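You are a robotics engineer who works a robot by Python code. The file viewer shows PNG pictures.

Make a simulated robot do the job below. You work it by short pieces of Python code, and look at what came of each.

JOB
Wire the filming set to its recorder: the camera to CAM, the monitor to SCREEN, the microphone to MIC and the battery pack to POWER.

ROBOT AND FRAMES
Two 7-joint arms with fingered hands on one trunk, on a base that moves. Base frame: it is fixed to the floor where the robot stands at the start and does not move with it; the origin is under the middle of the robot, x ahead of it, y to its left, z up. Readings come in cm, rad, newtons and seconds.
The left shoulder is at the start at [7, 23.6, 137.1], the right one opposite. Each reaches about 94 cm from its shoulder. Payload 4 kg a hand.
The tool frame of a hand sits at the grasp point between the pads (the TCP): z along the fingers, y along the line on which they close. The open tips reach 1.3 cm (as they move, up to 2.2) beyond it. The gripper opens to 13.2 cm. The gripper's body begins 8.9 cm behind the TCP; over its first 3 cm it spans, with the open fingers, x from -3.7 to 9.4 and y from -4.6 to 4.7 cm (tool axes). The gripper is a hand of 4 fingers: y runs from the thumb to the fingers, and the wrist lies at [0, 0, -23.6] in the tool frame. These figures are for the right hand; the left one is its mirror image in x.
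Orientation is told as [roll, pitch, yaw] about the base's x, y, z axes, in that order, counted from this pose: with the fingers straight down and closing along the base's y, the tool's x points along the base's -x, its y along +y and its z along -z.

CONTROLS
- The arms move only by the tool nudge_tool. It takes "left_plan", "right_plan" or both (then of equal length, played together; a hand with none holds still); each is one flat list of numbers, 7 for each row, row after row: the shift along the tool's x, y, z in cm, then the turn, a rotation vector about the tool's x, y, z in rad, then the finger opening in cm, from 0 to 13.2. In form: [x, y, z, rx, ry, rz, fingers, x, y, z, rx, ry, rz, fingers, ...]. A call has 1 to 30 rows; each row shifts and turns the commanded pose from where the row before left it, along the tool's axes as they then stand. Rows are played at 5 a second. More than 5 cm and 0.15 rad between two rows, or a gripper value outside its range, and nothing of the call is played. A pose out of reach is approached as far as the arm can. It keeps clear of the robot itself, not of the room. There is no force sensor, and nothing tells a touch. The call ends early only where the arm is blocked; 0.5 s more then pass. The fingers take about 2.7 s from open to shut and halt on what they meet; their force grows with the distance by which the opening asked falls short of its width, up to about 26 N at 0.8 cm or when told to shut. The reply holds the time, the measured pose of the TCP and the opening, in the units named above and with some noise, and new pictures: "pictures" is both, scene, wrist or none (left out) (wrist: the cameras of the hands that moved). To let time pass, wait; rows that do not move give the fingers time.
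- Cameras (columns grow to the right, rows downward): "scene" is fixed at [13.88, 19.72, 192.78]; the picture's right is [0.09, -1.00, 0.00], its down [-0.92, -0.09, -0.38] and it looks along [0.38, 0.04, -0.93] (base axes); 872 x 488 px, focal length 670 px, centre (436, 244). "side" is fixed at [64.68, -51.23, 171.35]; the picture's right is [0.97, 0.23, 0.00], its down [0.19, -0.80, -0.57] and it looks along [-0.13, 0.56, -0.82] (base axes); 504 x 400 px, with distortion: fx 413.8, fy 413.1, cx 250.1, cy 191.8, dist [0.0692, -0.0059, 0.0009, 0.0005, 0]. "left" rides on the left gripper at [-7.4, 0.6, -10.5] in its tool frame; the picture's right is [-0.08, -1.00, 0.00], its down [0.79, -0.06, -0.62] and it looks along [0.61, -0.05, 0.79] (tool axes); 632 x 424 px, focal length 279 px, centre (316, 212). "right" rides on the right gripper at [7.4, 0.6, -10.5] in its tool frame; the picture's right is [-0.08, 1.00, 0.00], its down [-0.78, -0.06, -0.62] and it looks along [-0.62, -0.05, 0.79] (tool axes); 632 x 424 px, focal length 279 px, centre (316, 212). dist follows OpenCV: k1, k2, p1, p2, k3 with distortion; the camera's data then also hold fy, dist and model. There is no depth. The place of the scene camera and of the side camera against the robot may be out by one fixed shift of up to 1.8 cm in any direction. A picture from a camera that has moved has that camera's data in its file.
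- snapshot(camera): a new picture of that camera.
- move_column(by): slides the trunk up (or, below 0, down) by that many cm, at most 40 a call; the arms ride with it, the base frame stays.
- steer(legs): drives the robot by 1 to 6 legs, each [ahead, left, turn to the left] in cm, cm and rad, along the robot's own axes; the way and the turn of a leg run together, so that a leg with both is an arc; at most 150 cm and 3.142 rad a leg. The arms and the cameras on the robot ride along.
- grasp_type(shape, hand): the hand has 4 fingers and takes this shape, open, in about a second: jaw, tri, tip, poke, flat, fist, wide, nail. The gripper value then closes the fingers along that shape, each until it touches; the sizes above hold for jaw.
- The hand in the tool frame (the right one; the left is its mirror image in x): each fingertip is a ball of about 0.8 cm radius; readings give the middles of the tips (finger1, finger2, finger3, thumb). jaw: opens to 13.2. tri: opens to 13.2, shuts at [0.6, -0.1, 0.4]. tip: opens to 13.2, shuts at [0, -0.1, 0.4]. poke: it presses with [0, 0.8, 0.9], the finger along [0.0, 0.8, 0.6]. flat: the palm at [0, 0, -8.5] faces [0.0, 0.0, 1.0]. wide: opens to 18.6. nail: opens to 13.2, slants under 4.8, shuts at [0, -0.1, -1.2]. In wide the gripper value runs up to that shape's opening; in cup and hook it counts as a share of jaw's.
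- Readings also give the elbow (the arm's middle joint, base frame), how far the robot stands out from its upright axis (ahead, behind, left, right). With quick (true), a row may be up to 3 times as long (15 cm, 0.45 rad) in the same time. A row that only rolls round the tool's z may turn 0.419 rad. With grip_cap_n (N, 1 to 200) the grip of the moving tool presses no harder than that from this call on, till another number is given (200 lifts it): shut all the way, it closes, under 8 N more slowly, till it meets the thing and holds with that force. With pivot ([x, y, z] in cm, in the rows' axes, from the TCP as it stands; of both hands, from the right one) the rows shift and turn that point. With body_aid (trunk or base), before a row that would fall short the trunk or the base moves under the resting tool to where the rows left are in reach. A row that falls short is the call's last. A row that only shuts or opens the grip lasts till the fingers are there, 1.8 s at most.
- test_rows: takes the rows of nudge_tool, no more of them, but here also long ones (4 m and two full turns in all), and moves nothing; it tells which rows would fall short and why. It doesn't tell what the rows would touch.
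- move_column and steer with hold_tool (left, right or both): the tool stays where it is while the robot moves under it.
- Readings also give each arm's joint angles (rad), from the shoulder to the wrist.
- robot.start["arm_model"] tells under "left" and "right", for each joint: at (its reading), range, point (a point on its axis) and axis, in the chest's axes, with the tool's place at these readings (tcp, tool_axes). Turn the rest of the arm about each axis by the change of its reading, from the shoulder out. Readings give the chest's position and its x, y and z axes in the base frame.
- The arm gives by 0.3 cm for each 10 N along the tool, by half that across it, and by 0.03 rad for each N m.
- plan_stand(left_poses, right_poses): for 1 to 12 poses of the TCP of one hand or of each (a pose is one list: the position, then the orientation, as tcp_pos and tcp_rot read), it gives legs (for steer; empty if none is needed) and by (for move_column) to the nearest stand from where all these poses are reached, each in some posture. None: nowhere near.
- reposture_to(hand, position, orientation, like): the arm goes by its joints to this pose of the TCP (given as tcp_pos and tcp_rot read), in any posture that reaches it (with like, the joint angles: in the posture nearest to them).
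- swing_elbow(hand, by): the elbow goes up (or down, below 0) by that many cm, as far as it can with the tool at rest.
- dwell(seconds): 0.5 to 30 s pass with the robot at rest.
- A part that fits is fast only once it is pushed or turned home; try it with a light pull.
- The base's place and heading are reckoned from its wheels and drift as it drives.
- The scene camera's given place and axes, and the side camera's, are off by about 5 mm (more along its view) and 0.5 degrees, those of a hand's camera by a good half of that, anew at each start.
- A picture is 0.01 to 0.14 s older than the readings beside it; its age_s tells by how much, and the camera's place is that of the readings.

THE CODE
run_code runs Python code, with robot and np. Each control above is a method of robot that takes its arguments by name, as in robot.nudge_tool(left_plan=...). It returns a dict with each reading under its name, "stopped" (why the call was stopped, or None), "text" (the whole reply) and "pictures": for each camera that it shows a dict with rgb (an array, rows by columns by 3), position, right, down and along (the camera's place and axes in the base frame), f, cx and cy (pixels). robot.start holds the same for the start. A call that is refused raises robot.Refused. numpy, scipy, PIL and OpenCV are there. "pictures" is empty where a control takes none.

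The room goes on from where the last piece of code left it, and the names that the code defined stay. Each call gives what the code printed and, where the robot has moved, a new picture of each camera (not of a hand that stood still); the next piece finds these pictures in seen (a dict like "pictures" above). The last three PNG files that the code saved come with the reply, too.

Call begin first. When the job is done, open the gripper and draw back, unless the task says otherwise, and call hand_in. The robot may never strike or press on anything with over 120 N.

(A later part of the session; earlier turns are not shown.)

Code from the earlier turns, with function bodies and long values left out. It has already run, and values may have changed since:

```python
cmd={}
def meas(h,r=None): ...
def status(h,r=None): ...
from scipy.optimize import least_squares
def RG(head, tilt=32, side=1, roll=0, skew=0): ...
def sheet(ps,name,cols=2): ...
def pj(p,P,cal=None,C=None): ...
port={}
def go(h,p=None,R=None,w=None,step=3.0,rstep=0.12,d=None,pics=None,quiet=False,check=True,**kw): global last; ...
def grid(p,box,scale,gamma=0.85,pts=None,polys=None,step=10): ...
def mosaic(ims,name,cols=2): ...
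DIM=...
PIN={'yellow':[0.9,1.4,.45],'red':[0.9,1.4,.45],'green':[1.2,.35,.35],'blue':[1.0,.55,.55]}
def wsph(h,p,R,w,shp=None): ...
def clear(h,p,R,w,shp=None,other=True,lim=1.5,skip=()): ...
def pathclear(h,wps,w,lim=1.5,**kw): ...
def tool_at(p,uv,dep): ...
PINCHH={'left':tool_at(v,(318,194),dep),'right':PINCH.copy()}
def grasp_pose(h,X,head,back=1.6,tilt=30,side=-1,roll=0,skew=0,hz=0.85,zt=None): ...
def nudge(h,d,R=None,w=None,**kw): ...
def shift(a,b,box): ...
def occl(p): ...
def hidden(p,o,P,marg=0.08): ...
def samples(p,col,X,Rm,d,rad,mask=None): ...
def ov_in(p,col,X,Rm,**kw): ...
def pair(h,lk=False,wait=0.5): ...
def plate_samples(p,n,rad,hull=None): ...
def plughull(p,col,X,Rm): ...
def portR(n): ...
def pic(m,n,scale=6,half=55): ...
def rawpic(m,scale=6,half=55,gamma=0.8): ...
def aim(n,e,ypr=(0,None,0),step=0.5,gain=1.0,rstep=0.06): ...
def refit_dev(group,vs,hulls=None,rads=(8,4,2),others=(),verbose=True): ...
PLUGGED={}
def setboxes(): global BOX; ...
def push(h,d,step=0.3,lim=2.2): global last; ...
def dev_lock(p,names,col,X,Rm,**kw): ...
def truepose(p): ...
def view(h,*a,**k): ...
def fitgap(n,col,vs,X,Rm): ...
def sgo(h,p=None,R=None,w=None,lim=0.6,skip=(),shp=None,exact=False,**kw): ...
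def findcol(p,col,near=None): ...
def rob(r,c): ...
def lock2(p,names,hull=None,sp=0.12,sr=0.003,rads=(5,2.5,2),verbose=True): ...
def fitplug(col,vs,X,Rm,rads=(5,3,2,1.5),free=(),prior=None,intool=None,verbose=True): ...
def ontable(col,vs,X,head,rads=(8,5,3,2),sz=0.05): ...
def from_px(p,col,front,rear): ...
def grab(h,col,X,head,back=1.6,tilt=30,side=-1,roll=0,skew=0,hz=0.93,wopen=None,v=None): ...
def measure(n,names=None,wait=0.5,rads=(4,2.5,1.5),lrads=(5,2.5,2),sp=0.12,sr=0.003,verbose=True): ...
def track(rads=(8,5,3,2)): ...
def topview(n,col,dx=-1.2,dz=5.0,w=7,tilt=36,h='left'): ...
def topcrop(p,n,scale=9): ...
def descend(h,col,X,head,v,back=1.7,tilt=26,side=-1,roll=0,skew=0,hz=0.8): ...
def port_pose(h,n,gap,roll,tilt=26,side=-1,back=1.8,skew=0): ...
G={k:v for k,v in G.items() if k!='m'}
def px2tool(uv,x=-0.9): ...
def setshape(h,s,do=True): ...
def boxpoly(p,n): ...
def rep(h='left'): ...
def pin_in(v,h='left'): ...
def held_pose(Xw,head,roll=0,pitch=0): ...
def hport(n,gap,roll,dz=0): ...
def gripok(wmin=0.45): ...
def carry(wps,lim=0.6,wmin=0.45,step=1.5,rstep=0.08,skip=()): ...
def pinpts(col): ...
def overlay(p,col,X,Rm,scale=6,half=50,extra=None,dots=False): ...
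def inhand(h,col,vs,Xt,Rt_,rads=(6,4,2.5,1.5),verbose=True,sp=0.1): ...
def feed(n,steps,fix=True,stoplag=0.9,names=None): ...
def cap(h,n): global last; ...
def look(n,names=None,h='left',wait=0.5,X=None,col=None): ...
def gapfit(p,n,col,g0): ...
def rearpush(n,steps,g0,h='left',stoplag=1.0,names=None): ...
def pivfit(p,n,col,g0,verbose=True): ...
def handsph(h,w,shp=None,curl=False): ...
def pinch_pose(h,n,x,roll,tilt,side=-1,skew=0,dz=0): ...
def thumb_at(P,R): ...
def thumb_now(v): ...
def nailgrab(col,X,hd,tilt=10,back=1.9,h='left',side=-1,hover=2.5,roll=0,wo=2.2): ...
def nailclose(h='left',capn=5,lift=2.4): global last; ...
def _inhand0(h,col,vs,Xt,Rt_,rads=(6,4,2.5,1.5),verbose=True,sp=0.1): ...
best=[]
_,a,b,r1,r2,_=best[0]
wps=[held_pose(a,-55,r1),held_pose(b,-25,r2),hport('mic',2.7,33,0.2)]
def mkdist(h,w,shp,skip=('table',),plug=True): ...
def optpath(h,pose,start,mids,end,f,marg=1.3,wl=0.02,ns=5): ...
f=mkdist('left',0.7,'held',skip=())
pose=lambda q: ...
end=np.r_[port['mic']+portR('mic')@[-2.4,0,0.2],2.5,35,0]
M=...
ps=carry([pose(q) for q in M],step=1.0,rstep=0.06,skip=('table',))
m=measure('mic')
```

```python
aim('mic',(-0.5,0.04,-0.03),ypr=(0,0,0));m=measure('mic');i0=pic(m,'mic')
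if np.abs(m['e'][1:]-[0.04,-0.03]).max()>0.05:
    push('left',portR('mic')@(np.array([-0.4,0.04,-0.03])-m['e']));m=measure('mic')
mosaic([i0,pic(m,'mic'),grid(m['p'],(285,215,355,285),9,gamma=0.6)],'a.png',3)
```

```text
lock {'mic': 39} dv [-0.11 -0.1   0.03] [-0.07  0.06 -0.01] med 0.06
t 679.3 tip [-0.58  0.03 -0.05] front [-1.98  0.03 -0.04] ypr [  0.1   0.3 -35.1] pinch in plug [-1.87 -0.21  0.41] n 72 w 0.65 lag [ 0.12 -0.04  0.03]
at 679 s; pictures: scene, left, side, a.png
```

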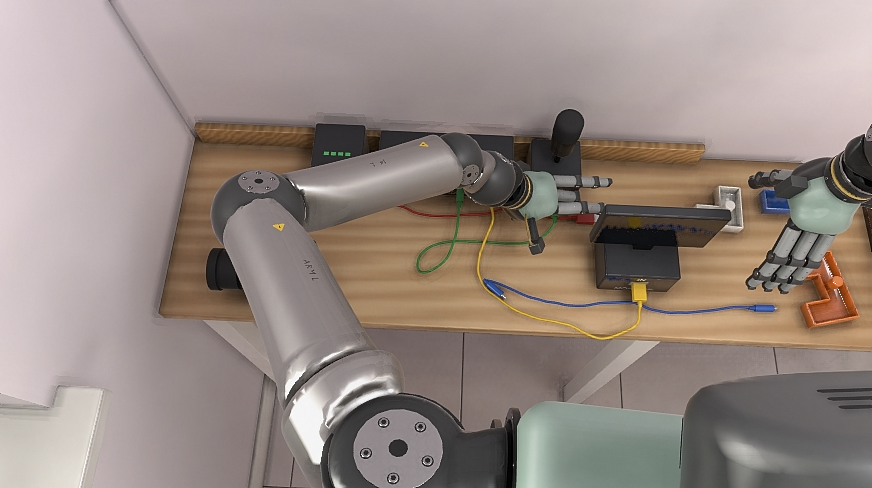

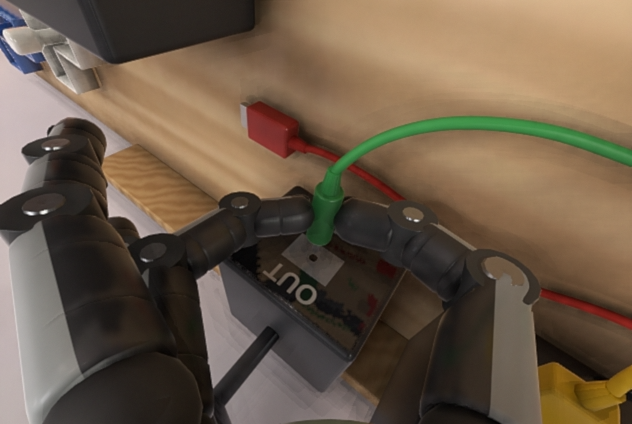

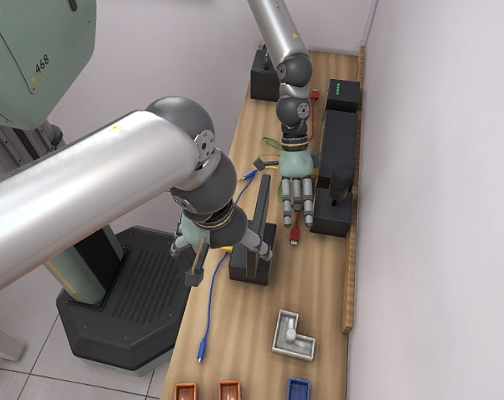

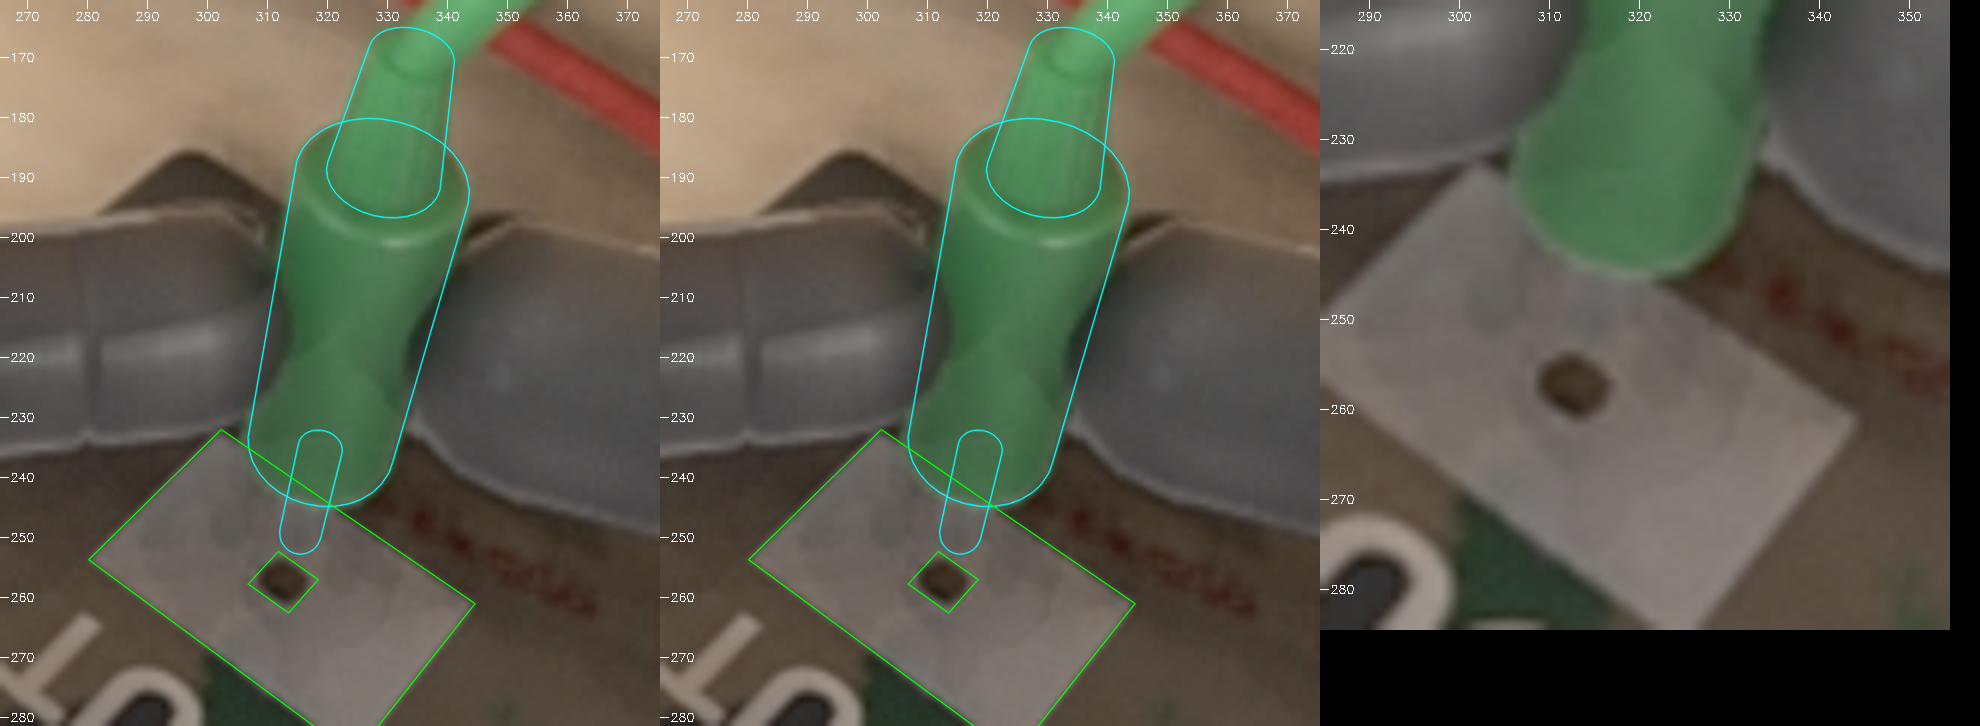

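```python
G['sig']=(0.8,0.06)
ims=feed('mic',[0.3,0.25,0.25,0.25],stoplag=0.35);mosaic(ims,'a.png')
```

```text
t 681.2 tip [-0.29 -0.11  0.05] front [-1.69 -0.09  0.07] ypr [-0.7  0.8] inhand [ 1.64 -0.13 -0.39] w 0.65 lag [ 0.11 -0.11  0.28] dv [-0.11 -0.13  0.1 ]
t 682.1 tip [ 0.02 -0.01  0.06] front [-1.37 -0.01  0.07] ypr [-0.1  0.6] inhand [ 1.65 -0.15 -0.38] w 0.65 lag [ 0.03 -0.26  0.31] dv [-0.21 -0.   -0.03]
t 683.4 tip [0.14 0.07 0.07] front [-1.25  0.04  0.08] ypr [1.4 0.5] inhand [ 1.6  -0.19 -0.48] w 0.64 lag [ 0.   -0.1   0.08] dv [-0.17 -0.1   0.07]
t 684.5 tip [0.29 0.04 0.06] front [-1.11 -0.    0.08] ypr [1.6 1. ] inhand [ 1.54 -0.16 -0.46] w 0.59 lag [-0.04 -0.29  0.13] dv [-0.03 -0.01  0.  ]
at 684 s; pictures: scene, left, side, a.png
```

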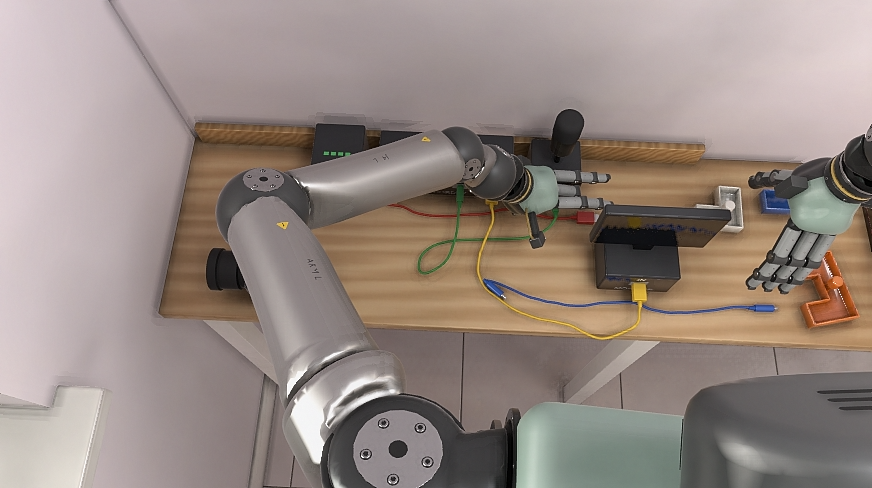

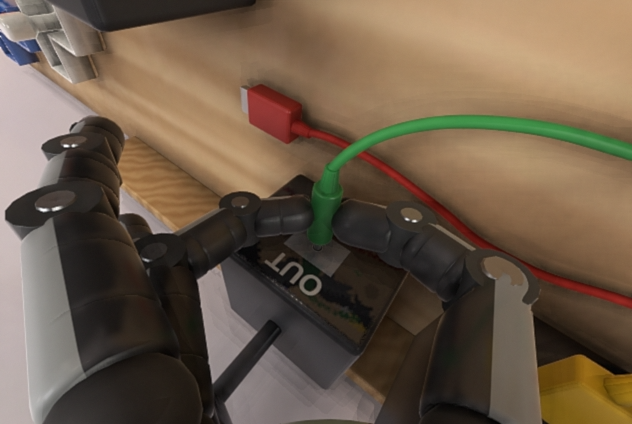

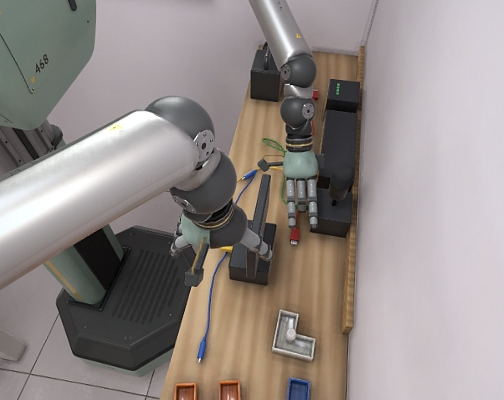

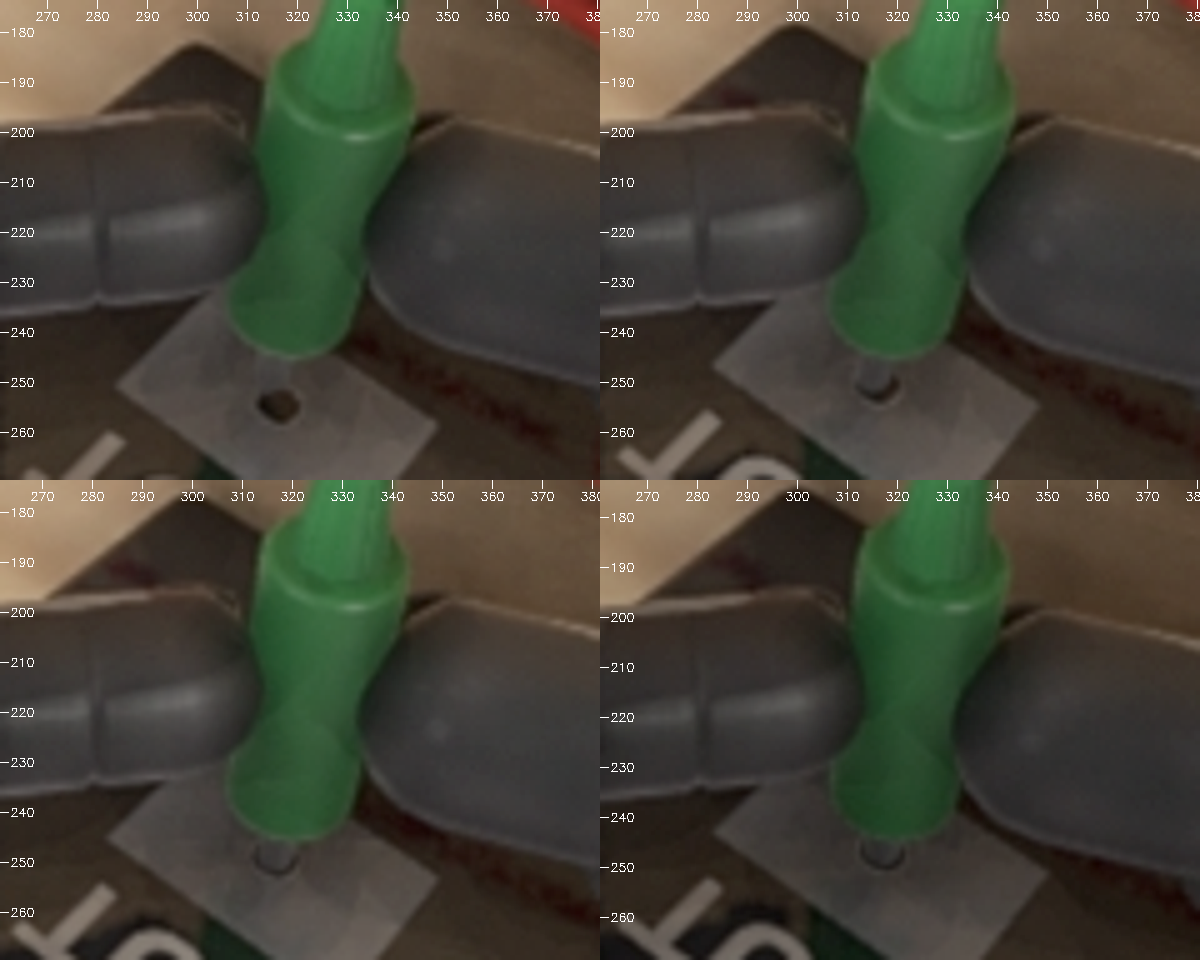

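```python
cap('left',10);G['sig']=(1.5,0.15)
push('left',-0.05*cmd['left'][1][:,2])
ims=feed('mic',[0.2,0.25,0.25,0.25],stoplag=0.4);mosaic(ims,'a.png');rep()
```

```text
t 686.6 tip [0.33 0.03 0.07] front [-1.07  0.01  0.12] ypr [0.8 2.3] inhand [ 1.43 -0.14 -0.52] w 0.44 lag [-0.15 -0.23  0.14] dv [-0.02 -0.08 -0.02]
t 687.5 tip [0.63 0.05 0.03] front [-0.77  0.01  0.08] ypr [1.7 2. ] inhand [ 1.43 -0.16 -0.55] w 0.44 lag [-0.12 -0.18  0.14] dv [-0.01 -0.12  0.01]
t 688.4 tip [0.67 0.05 0.04] front [-0.73  0.03  0.11] ypr [1.  2.6] inhand [ 1.38 -0.16 -0.57] w 0.44 lag [-0.21 -0.26  0.2 ] dv [-0.01 -0.2   0.03]
t 689.3 tip [0.75 0.05 0.02] front [-0.64  0.03  0.08] ypr [0.9 2.6] inhand [ 1.32 -0.16 -0.63] w 0.51 lag [-0.4  -0.17  0.1 ] dv [ 0.   -0.06  0.02]
t 689.3 lag [-0.39 -0.19  0.1 ] tips [[-2.3, 7.84, 0.3], [-0.03, 0.94, -1.11], [2.31, 8.81, -0.15], [0.02, -1.37, -1.28]] w 0.51
at 689 s; pictures: scene, left, side, a.png
```

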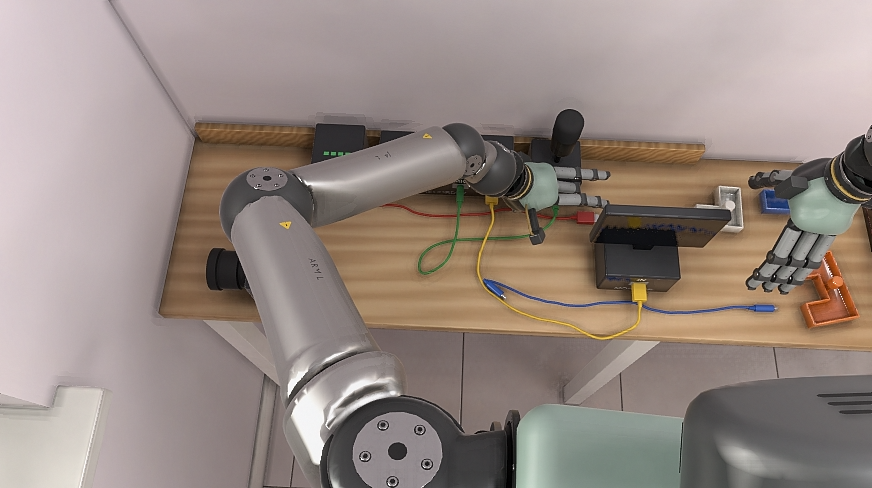

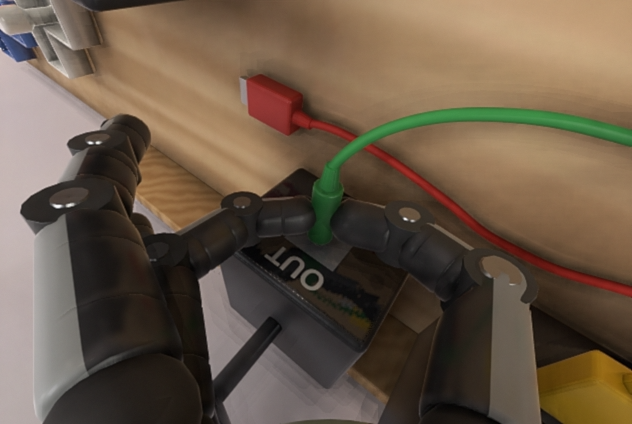

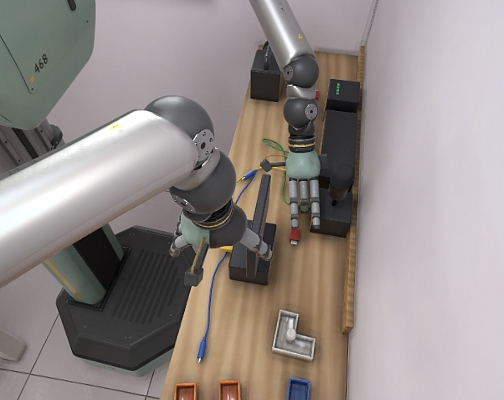

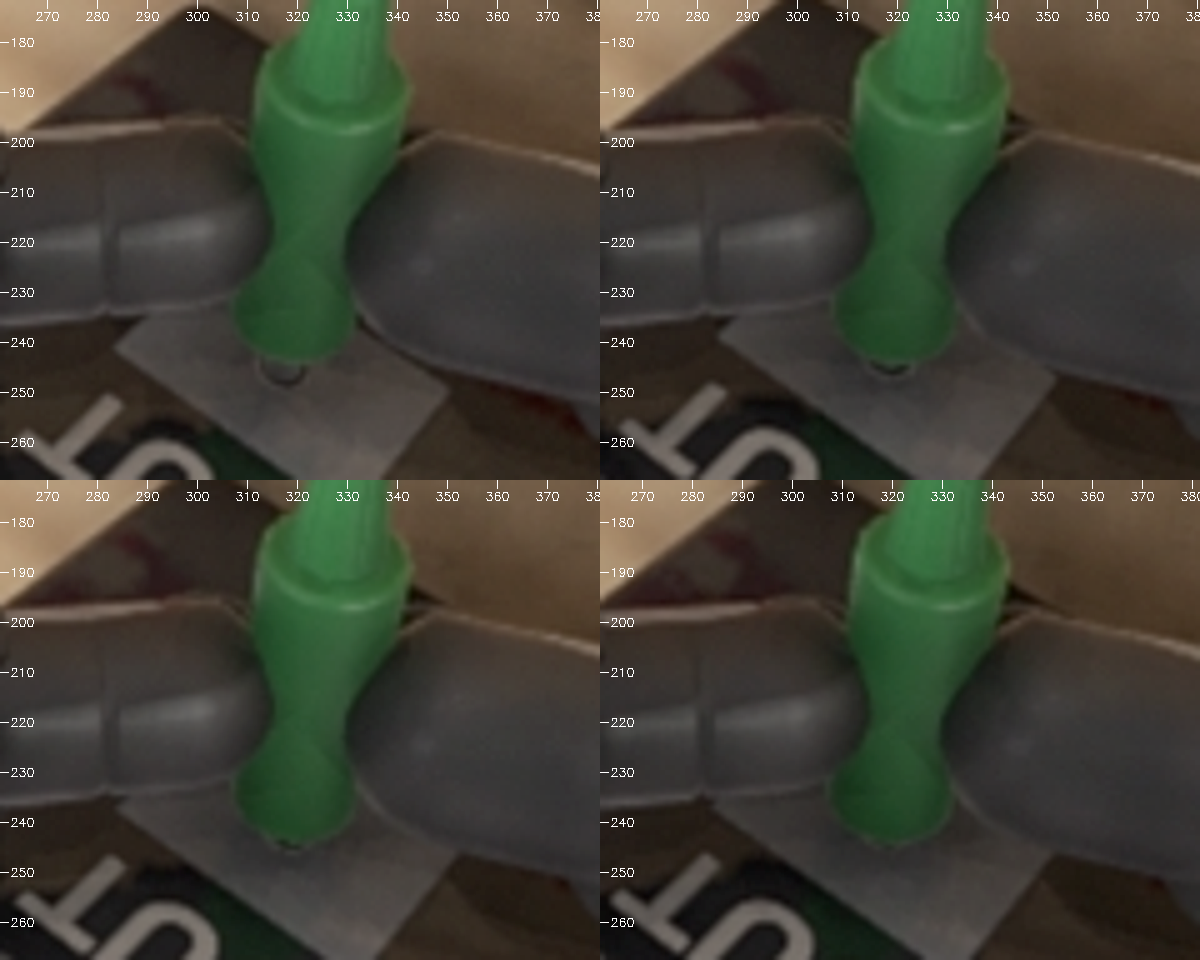

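```python
def regrip(n,x,roll,tilt,g0,h='left',side=-1,wo=1.7,relax=True):
    Rp=portR(n)
    if relax: push(h,Rp@[min(0,(Rp.T@(meas(h)[0]-cmd[h][0]))[0]-0.05),0,0])
    go(h,w=wo,quiet=True,grip_cap_n=200)
    pp,RR=pinch_pose(h,n,x,roll,tilt,side)
    print(pathclear(h,[(pp,RR)],wo,lim=0.8),clear(h,pp+Rp@[g0,0,0],RR,0.8,shp='curl',lim=0.8))
    go(h,pp,RR,step=0.6,rstep=0.06,quiet=True)
    for k in range(3):
        p=look(n,h=h);print(p['pinch'])
        if np.abs([x,0,0]-p['pinch']).max()<0.075 or k==2: break
        push(h,Rp@([x,0,0]-p['pinch']))
    g=gapfit(p,n,G['col'],g0);print('gap',g);X,Rm=pivfit(p,n,G['col'],g0)
    return overlay(p,G['col'],X,Rm,scale=5,half=55),g
i0,g=regrip('mic',-2.9,36,18,0.62);mosaic([i0],'a.png',1)
```

```text
[] []
[-3.05 -0.25  0.21]
[-2.82  0.   -0.03]
[-2.92 -0.03 -0.02]
gap 0.4785748435591026
front [-0.95  0.02  0.06] yaw,pitch [-1.33  3.54] rear [-3.64  0.09  0.23] n 75
at 695 s; pictures: scene, left, side, a.png
```

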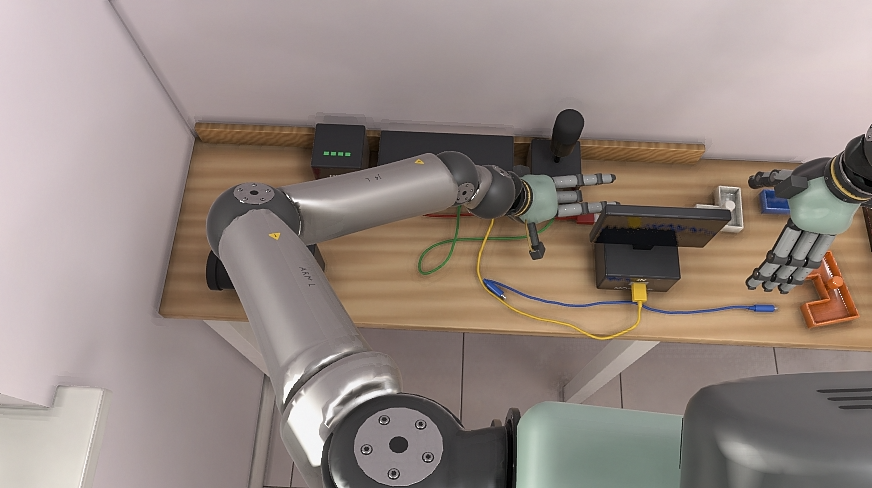

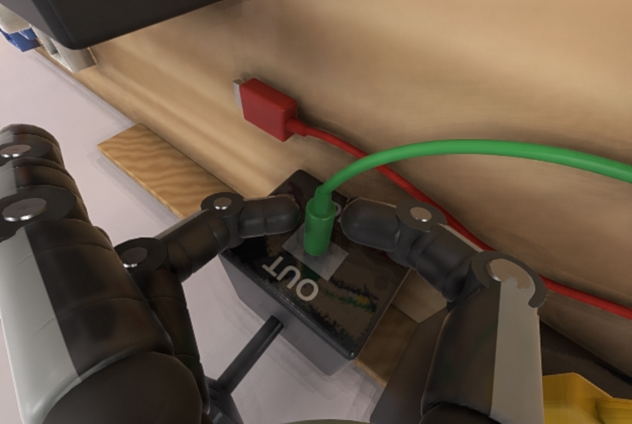

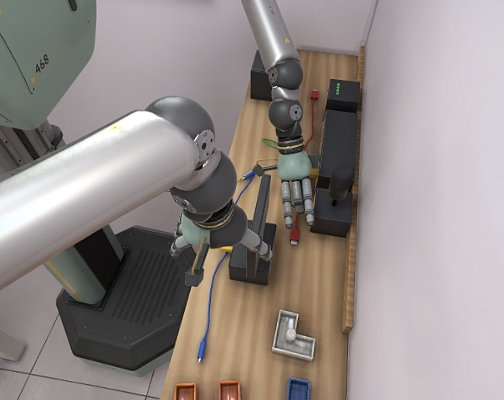

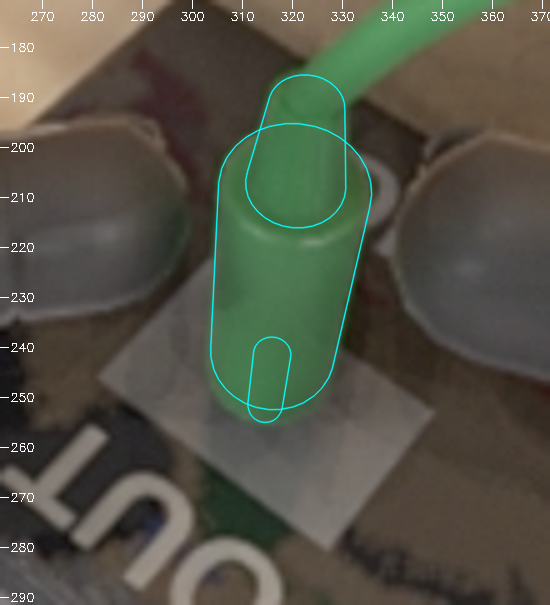

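```python
go('left',w=0,quiet=True,grip_cap_n=20)
ims,g=rearpush('mic',[0.0,0.25,0.25,0.2,0.2],0.48,stoplag=0.75);mosaic(ims,'a.png',3);rep()
```

```text
t 697.5 gap 0.37 pinch [-2.81 -0.06 -0.06] lag [ 0.11 -0.12  0.1 ] w 0.67 dv [-0.05 -0.17 -0.09]
t 698.6 gap 0.49 pinch [-2.78 -0.09 -0.14] lag [-0.17 -0.22  0.04] w 0.67 dv [-0.01 -0.11  0.  ]
t 699.5 gap 0.50 pinch [-2.74 -0.06 -0.19] lag [-0.39 -0.2  -0.01] w 0.68 dv [-0.01 -0.12 -0.  ]
t 700.5 gap 0.44 pinch [-2.57 -0.11 -0.23] lag [-0.38 -0.27  0.03] w 0.68 dv [-0.01 -0.04 -0.01]
t 701.4 gap 0.42 pinch [-2.53 -0.1  -0.25] lag [-0.51 -0.14  0.05] w 0.69 dv [-0.01 -0.05 -0.  ]
t 701.4 lag [-0.5  -0.16  0.05] tips [[-2.25, 7.75, 0.33], [-0.06, 0.99, -1.17], [2.27, 7.82, 0.3], [-0.01, -1.31, -1.36]] w 0.69
at 701 s; pictures: scene, left, side, a.png
```

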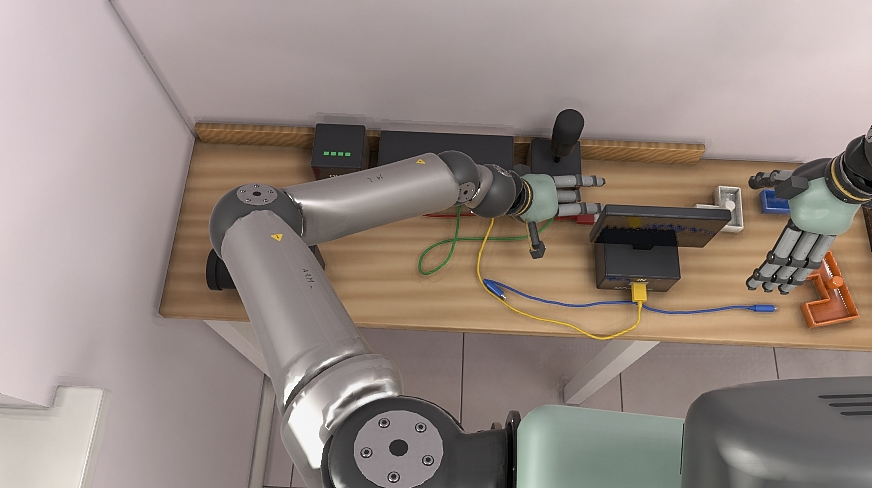

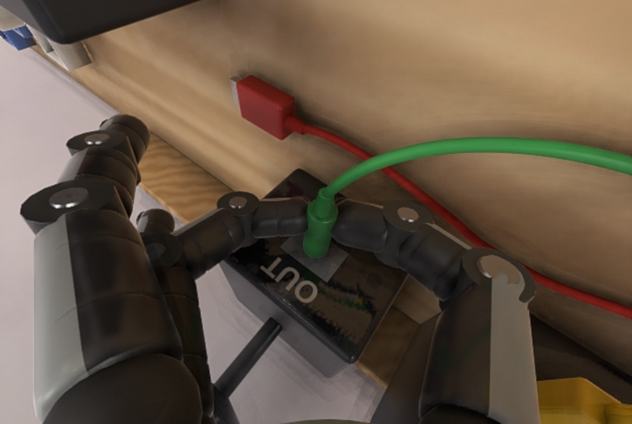

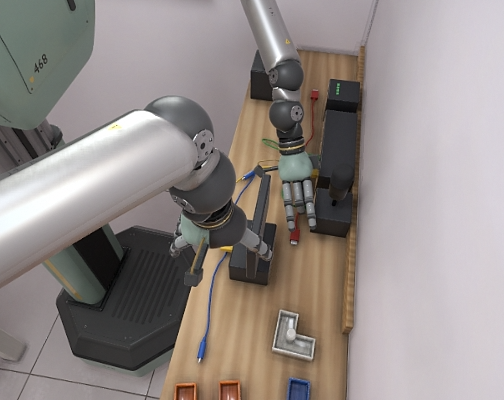

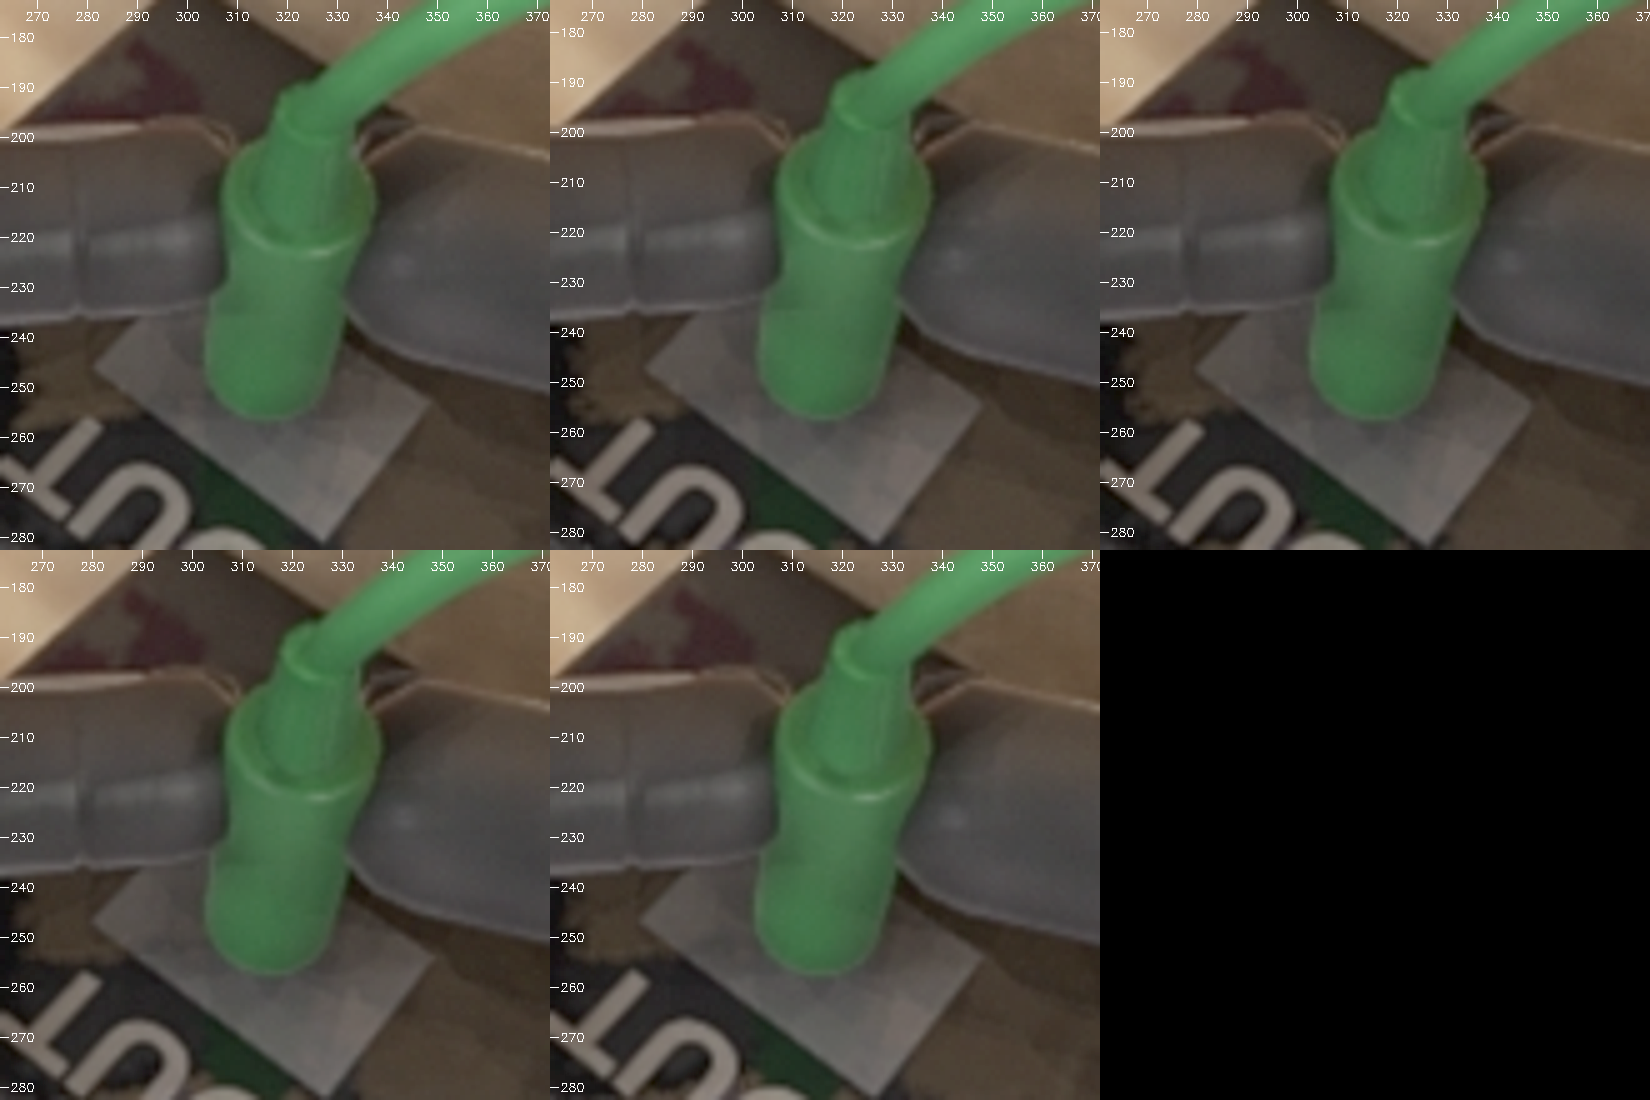

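```python
push('left',portR('mic')@[0,0.07,0.2])
ims,g=rearpush('mic',[0.15,0.2,0.2],0.4,stoplag=0.85);mosaic(ims,'a.png',3);rep()
```

```text
t 703.0 gap -0.06 pinch [-2.29 -0.06 -0.07] lag [-0.37 -0.24 -0.03] w 0.68 dv [-0.   -0.08  0.01]
t 703.9 gap -0.16 pinch [-2.25 -0.06 -0.04] lag [-0.48 -0.3  -0.15] w 0.68 dv [-0.01  0.   -0.04]
t 704.9 gap -0.13 pinch [-2.08 -0.11 -0.13] lag [-0.69 -0.28 -0.03] w 0.68 dv [-0.02 -0.05 -0.03]
t 704.9 lag [-0.68 -0.31 -0.03] tips [[-2.25, 7.75, 0.33], [-0.06, 0.99, -1.17], [2.3, 7.85, 0.37], [0.01, -1.36, -1.36]] w 0.68
at 705 s; pictures: scene, left, side, a.png
```

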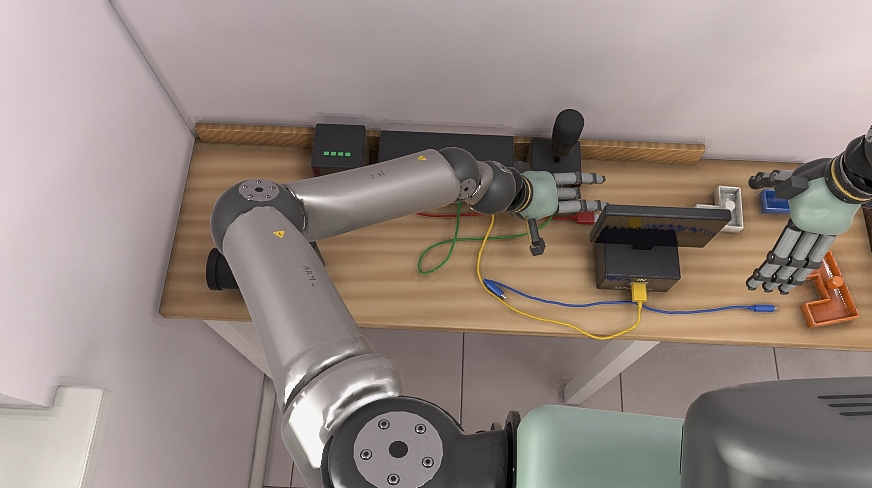

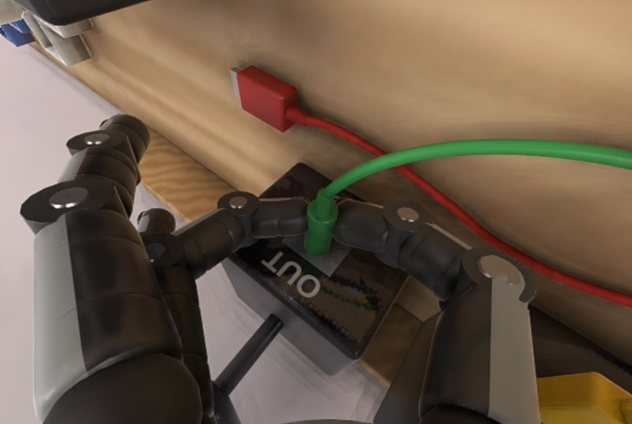

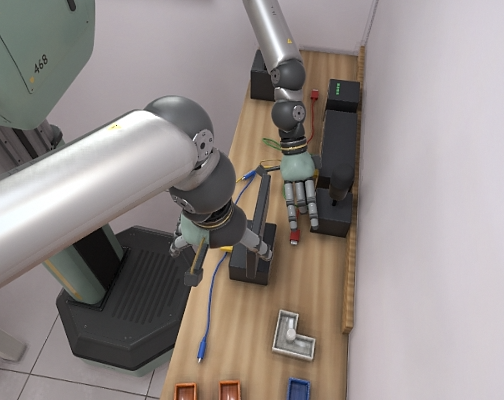

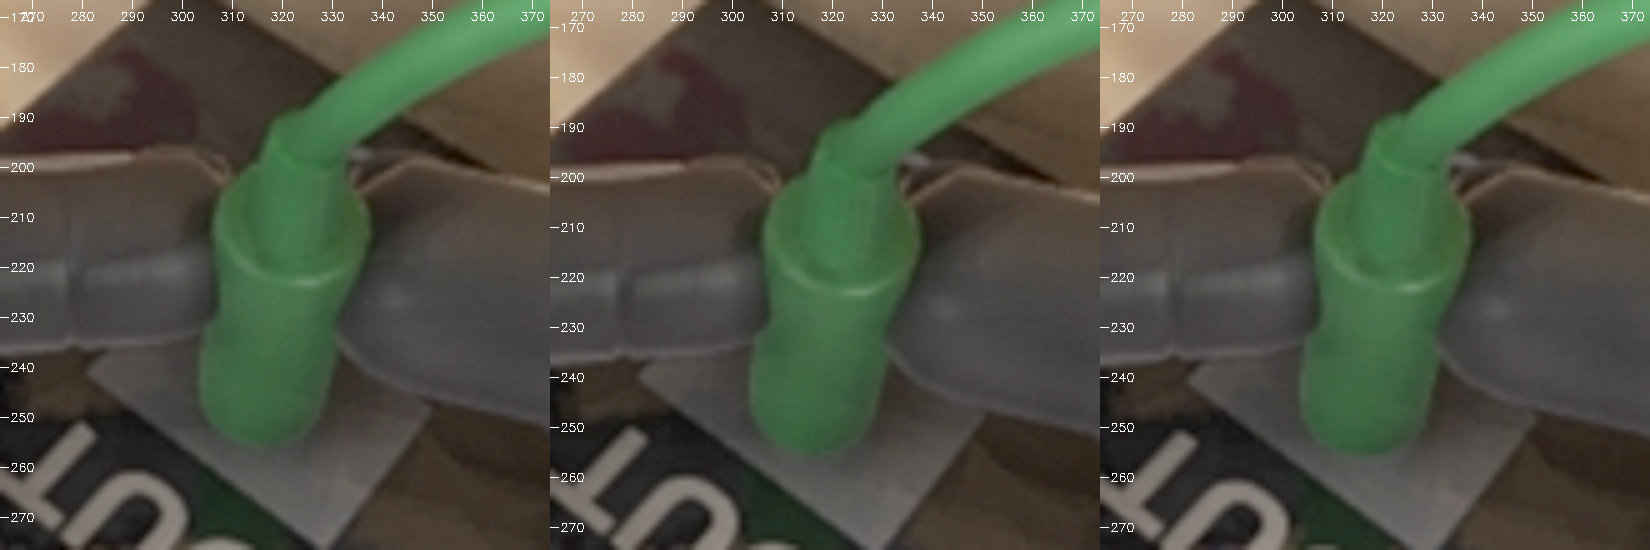

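```python
Rp=portR('mic')
ims,g=rearpush('mic',[-0.75,-0.2],0.0,stoplag=2)
push('left',Rp@[0.15,0,0]);go('left',w=2.2,quiet=True,grip_cap_n=200)
p=look('mic');print(p['pinch'],gapfit(p,'mic','green',0.0));ims.append(grid(p,(260,170,370,280),5,gamma=0.65))
mosaic(ims,'a.png',3)
zt=cmd['left'][1][:,2].copy()
sgo('left',cmd['left'][0]-2.2*zt,step=1,quiet=True,shp='nail',skip=('table',));PLUGGED['mic']='green';setboxes()
sgo('left',cmd['left'][0]-5*zt+np.array([0.5,1,1]),step=1.5,quiet=True,shp='nail')
sgo('left',(57,24,101),RG(2.7,15,-1,roll=10),shp='nail')
```

```text
t 706.2 gap -0.14 pinch [-2.25 -0.08 -0.05] lag [-0.08 -0.28 -0.04] w 0.62 dv [-0.03 -0.19 -0.04]
t 707.1 gap -0.15 pinch [-2.29 -0.06  0.  ] lag [ 0.13 -0.23  0.06] w 0.59 dv [-0.03 -0.19 -0.04]
[-2.28  0.01  0.14] -0.1324268173623787
Traceback (most recent call last):
  File "code136", line 7, in <module>
    sgo('left',cmd['left'][0]-2.2*zt,step=1,quiet=True,shp='nail',skip=('table',));PLUGGED['mic']='green';setboxes()
    ~~~^^^^^^^^^^^^^^^^^^^^^^^^^^^^^^^^^^^^^^^^^^^^^^^^^^^^^^^^^^^^^^^^^^^^^^^^^^^
  File "code58", line 7, in sgo
    if c: raise RuntimeError('clearance %s'%c)
          ^^^^^^^^^^^^^^^^^^^^^^^^^^^^^^^^^^^^
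RuntimeError: clearance [(0.23, 'pSCR', 'th')]
at 710 s; pictures: scene, left, side, a.png
```

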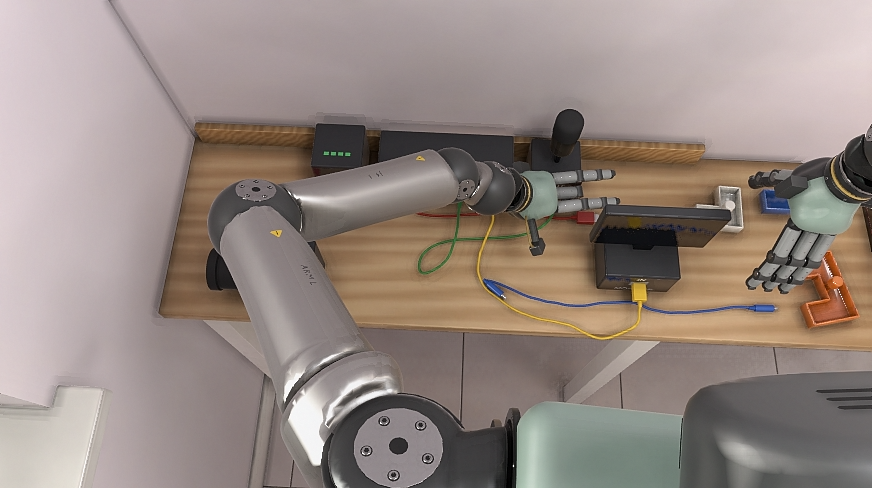

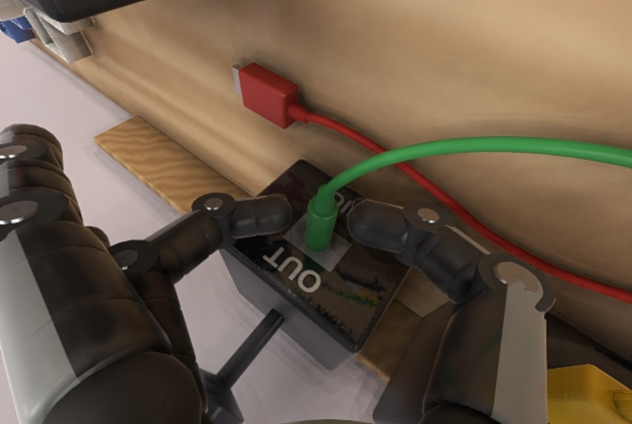

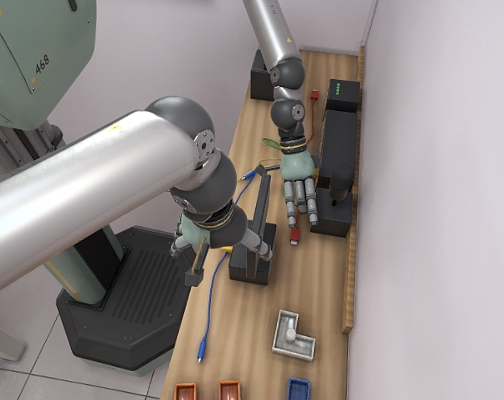

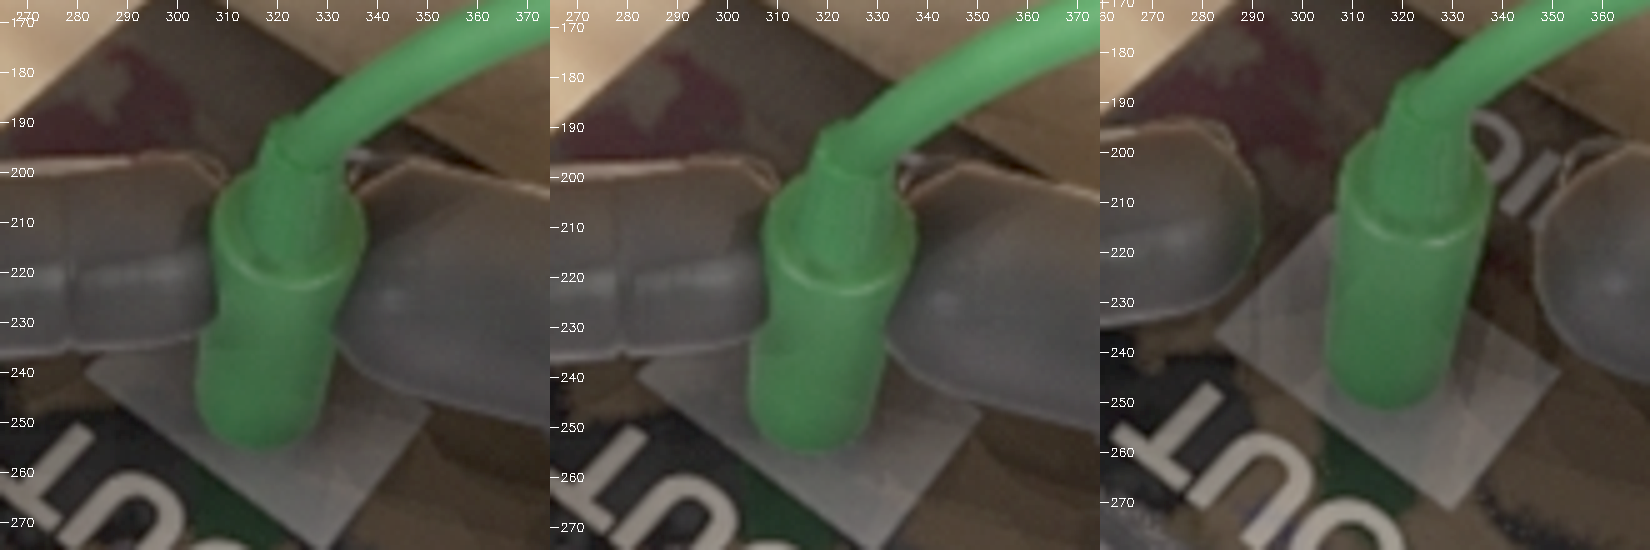

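```python
p0,R0_=cmd['left'];c0=p0+R0_@PINCHH['left']
R1=RG(2.5,18,-1,roll=22);R2=RG(2.5,15,-1,roll=20)
wps=[(c0+[0,0.9,2.3]-R1@PINCHH['left'],R1),(c0+[-1.0,4,6]-R2@PINCHH['left'],R2),(c0+[-3,11,10]-R2@PINCHH['left'],R2),((57,24,101),RG(2.7,15,-1,roll=10))]
c=pathclear('left',wps,2.2,shp='nail');print(c)
if not [x for x in c if x[0]<0.6]:
    for p_,R_ in wps: go('left',p_,R_,step=1.5,rstep=0.08,quiet=True)
PLUGGED['mic']='green';setboxes();status('left')
```

```text
[(0.8, 'pSCR', 'th'), (1.08, 'table', 'th'), (1.27, 'mic', 'th'), (1.31, 'mic', 'f2')]
left t 716.0 pos [ 57.1   23.83 101.21] rot [0.179, 0.259, -3.047] w 2.37 err [ 0.1  -0.17  0.21] rerr [ 0.1 -0.1  0.1] elb [33.84, 52.73, 135.85] q [1.52, 1.098, -1.703, 2.149, -1.152, -0.271, 1.068]
at 716 s; pictures: scene, left, side
```

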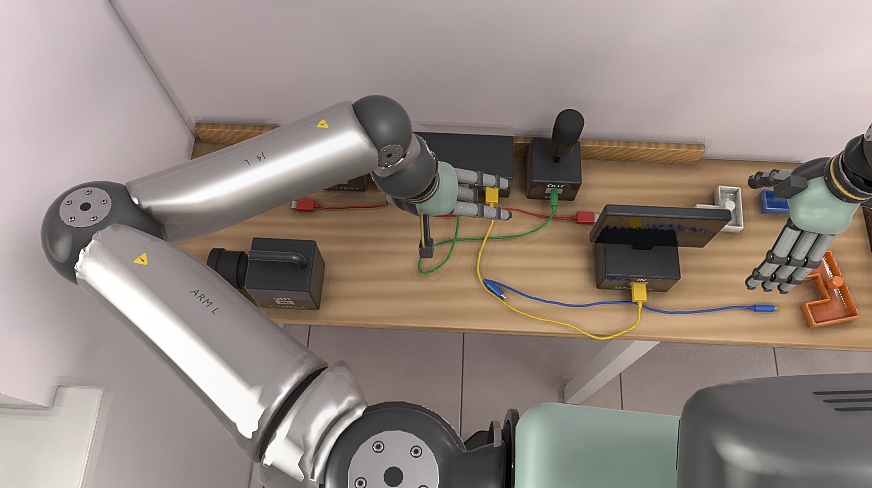

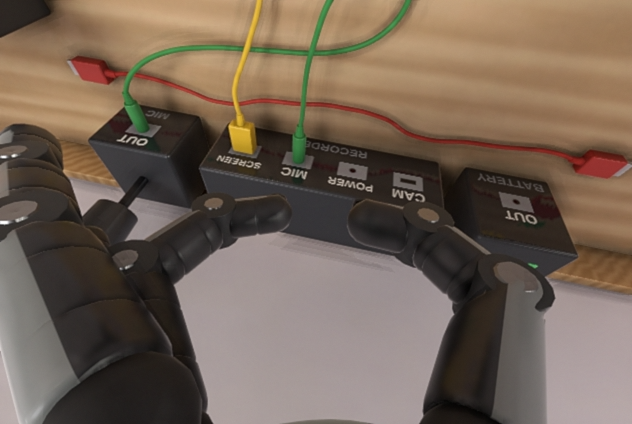

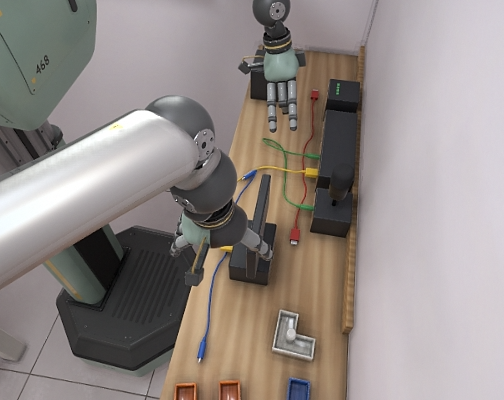

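```python
sgo('left',(50,14,95),RG(-120,5,-1,roll=5),shp='nail',w=4.5)
va=view('left',lk=False)
sgo('left',(51,13,94),RG(-40,20,-1,roll=5),shp='nail')
vb=view('left',lk=False)
def cr(v,P,half=70,s=6): c=pj(v,np.array([P],float))[0];return grid(v,(c[0]-half,c[1]-half,c[0]+half,c[1]+half),s)
mosaic([cr(q,(49.7,13.2,85.7)) for q in(va,vb)],'a.png');sheet([va,vb],'b.png')
```

```text
left t 720.2 pos [49.98 13.78 95.19] rot [0.09, 0.087, 1.054] w 4.71 err [-0.02 -0.22  0.19] rerr [ 0.1  0.1 -0.1] elb [45.61, 40.31, 135.55] q [1.576, 0.604, -1.916, 1.965, -1.246, -0.005, -0.744]  
left t 723.4 pos [51.07 12.74 94.3 ] rot [0.094, 0.346, 2.479] w 4.71 err [ 0.07 -0.26  0.3 ] rerr [0.  0.1 0.2] elb [38.56, 48.75, 130.89] q [1.358, 0.911, -1.794, 2.197, -0.951, -0.429, 0.45]
at 724 s; pictures: scene, left, side, a.png, b.png
```

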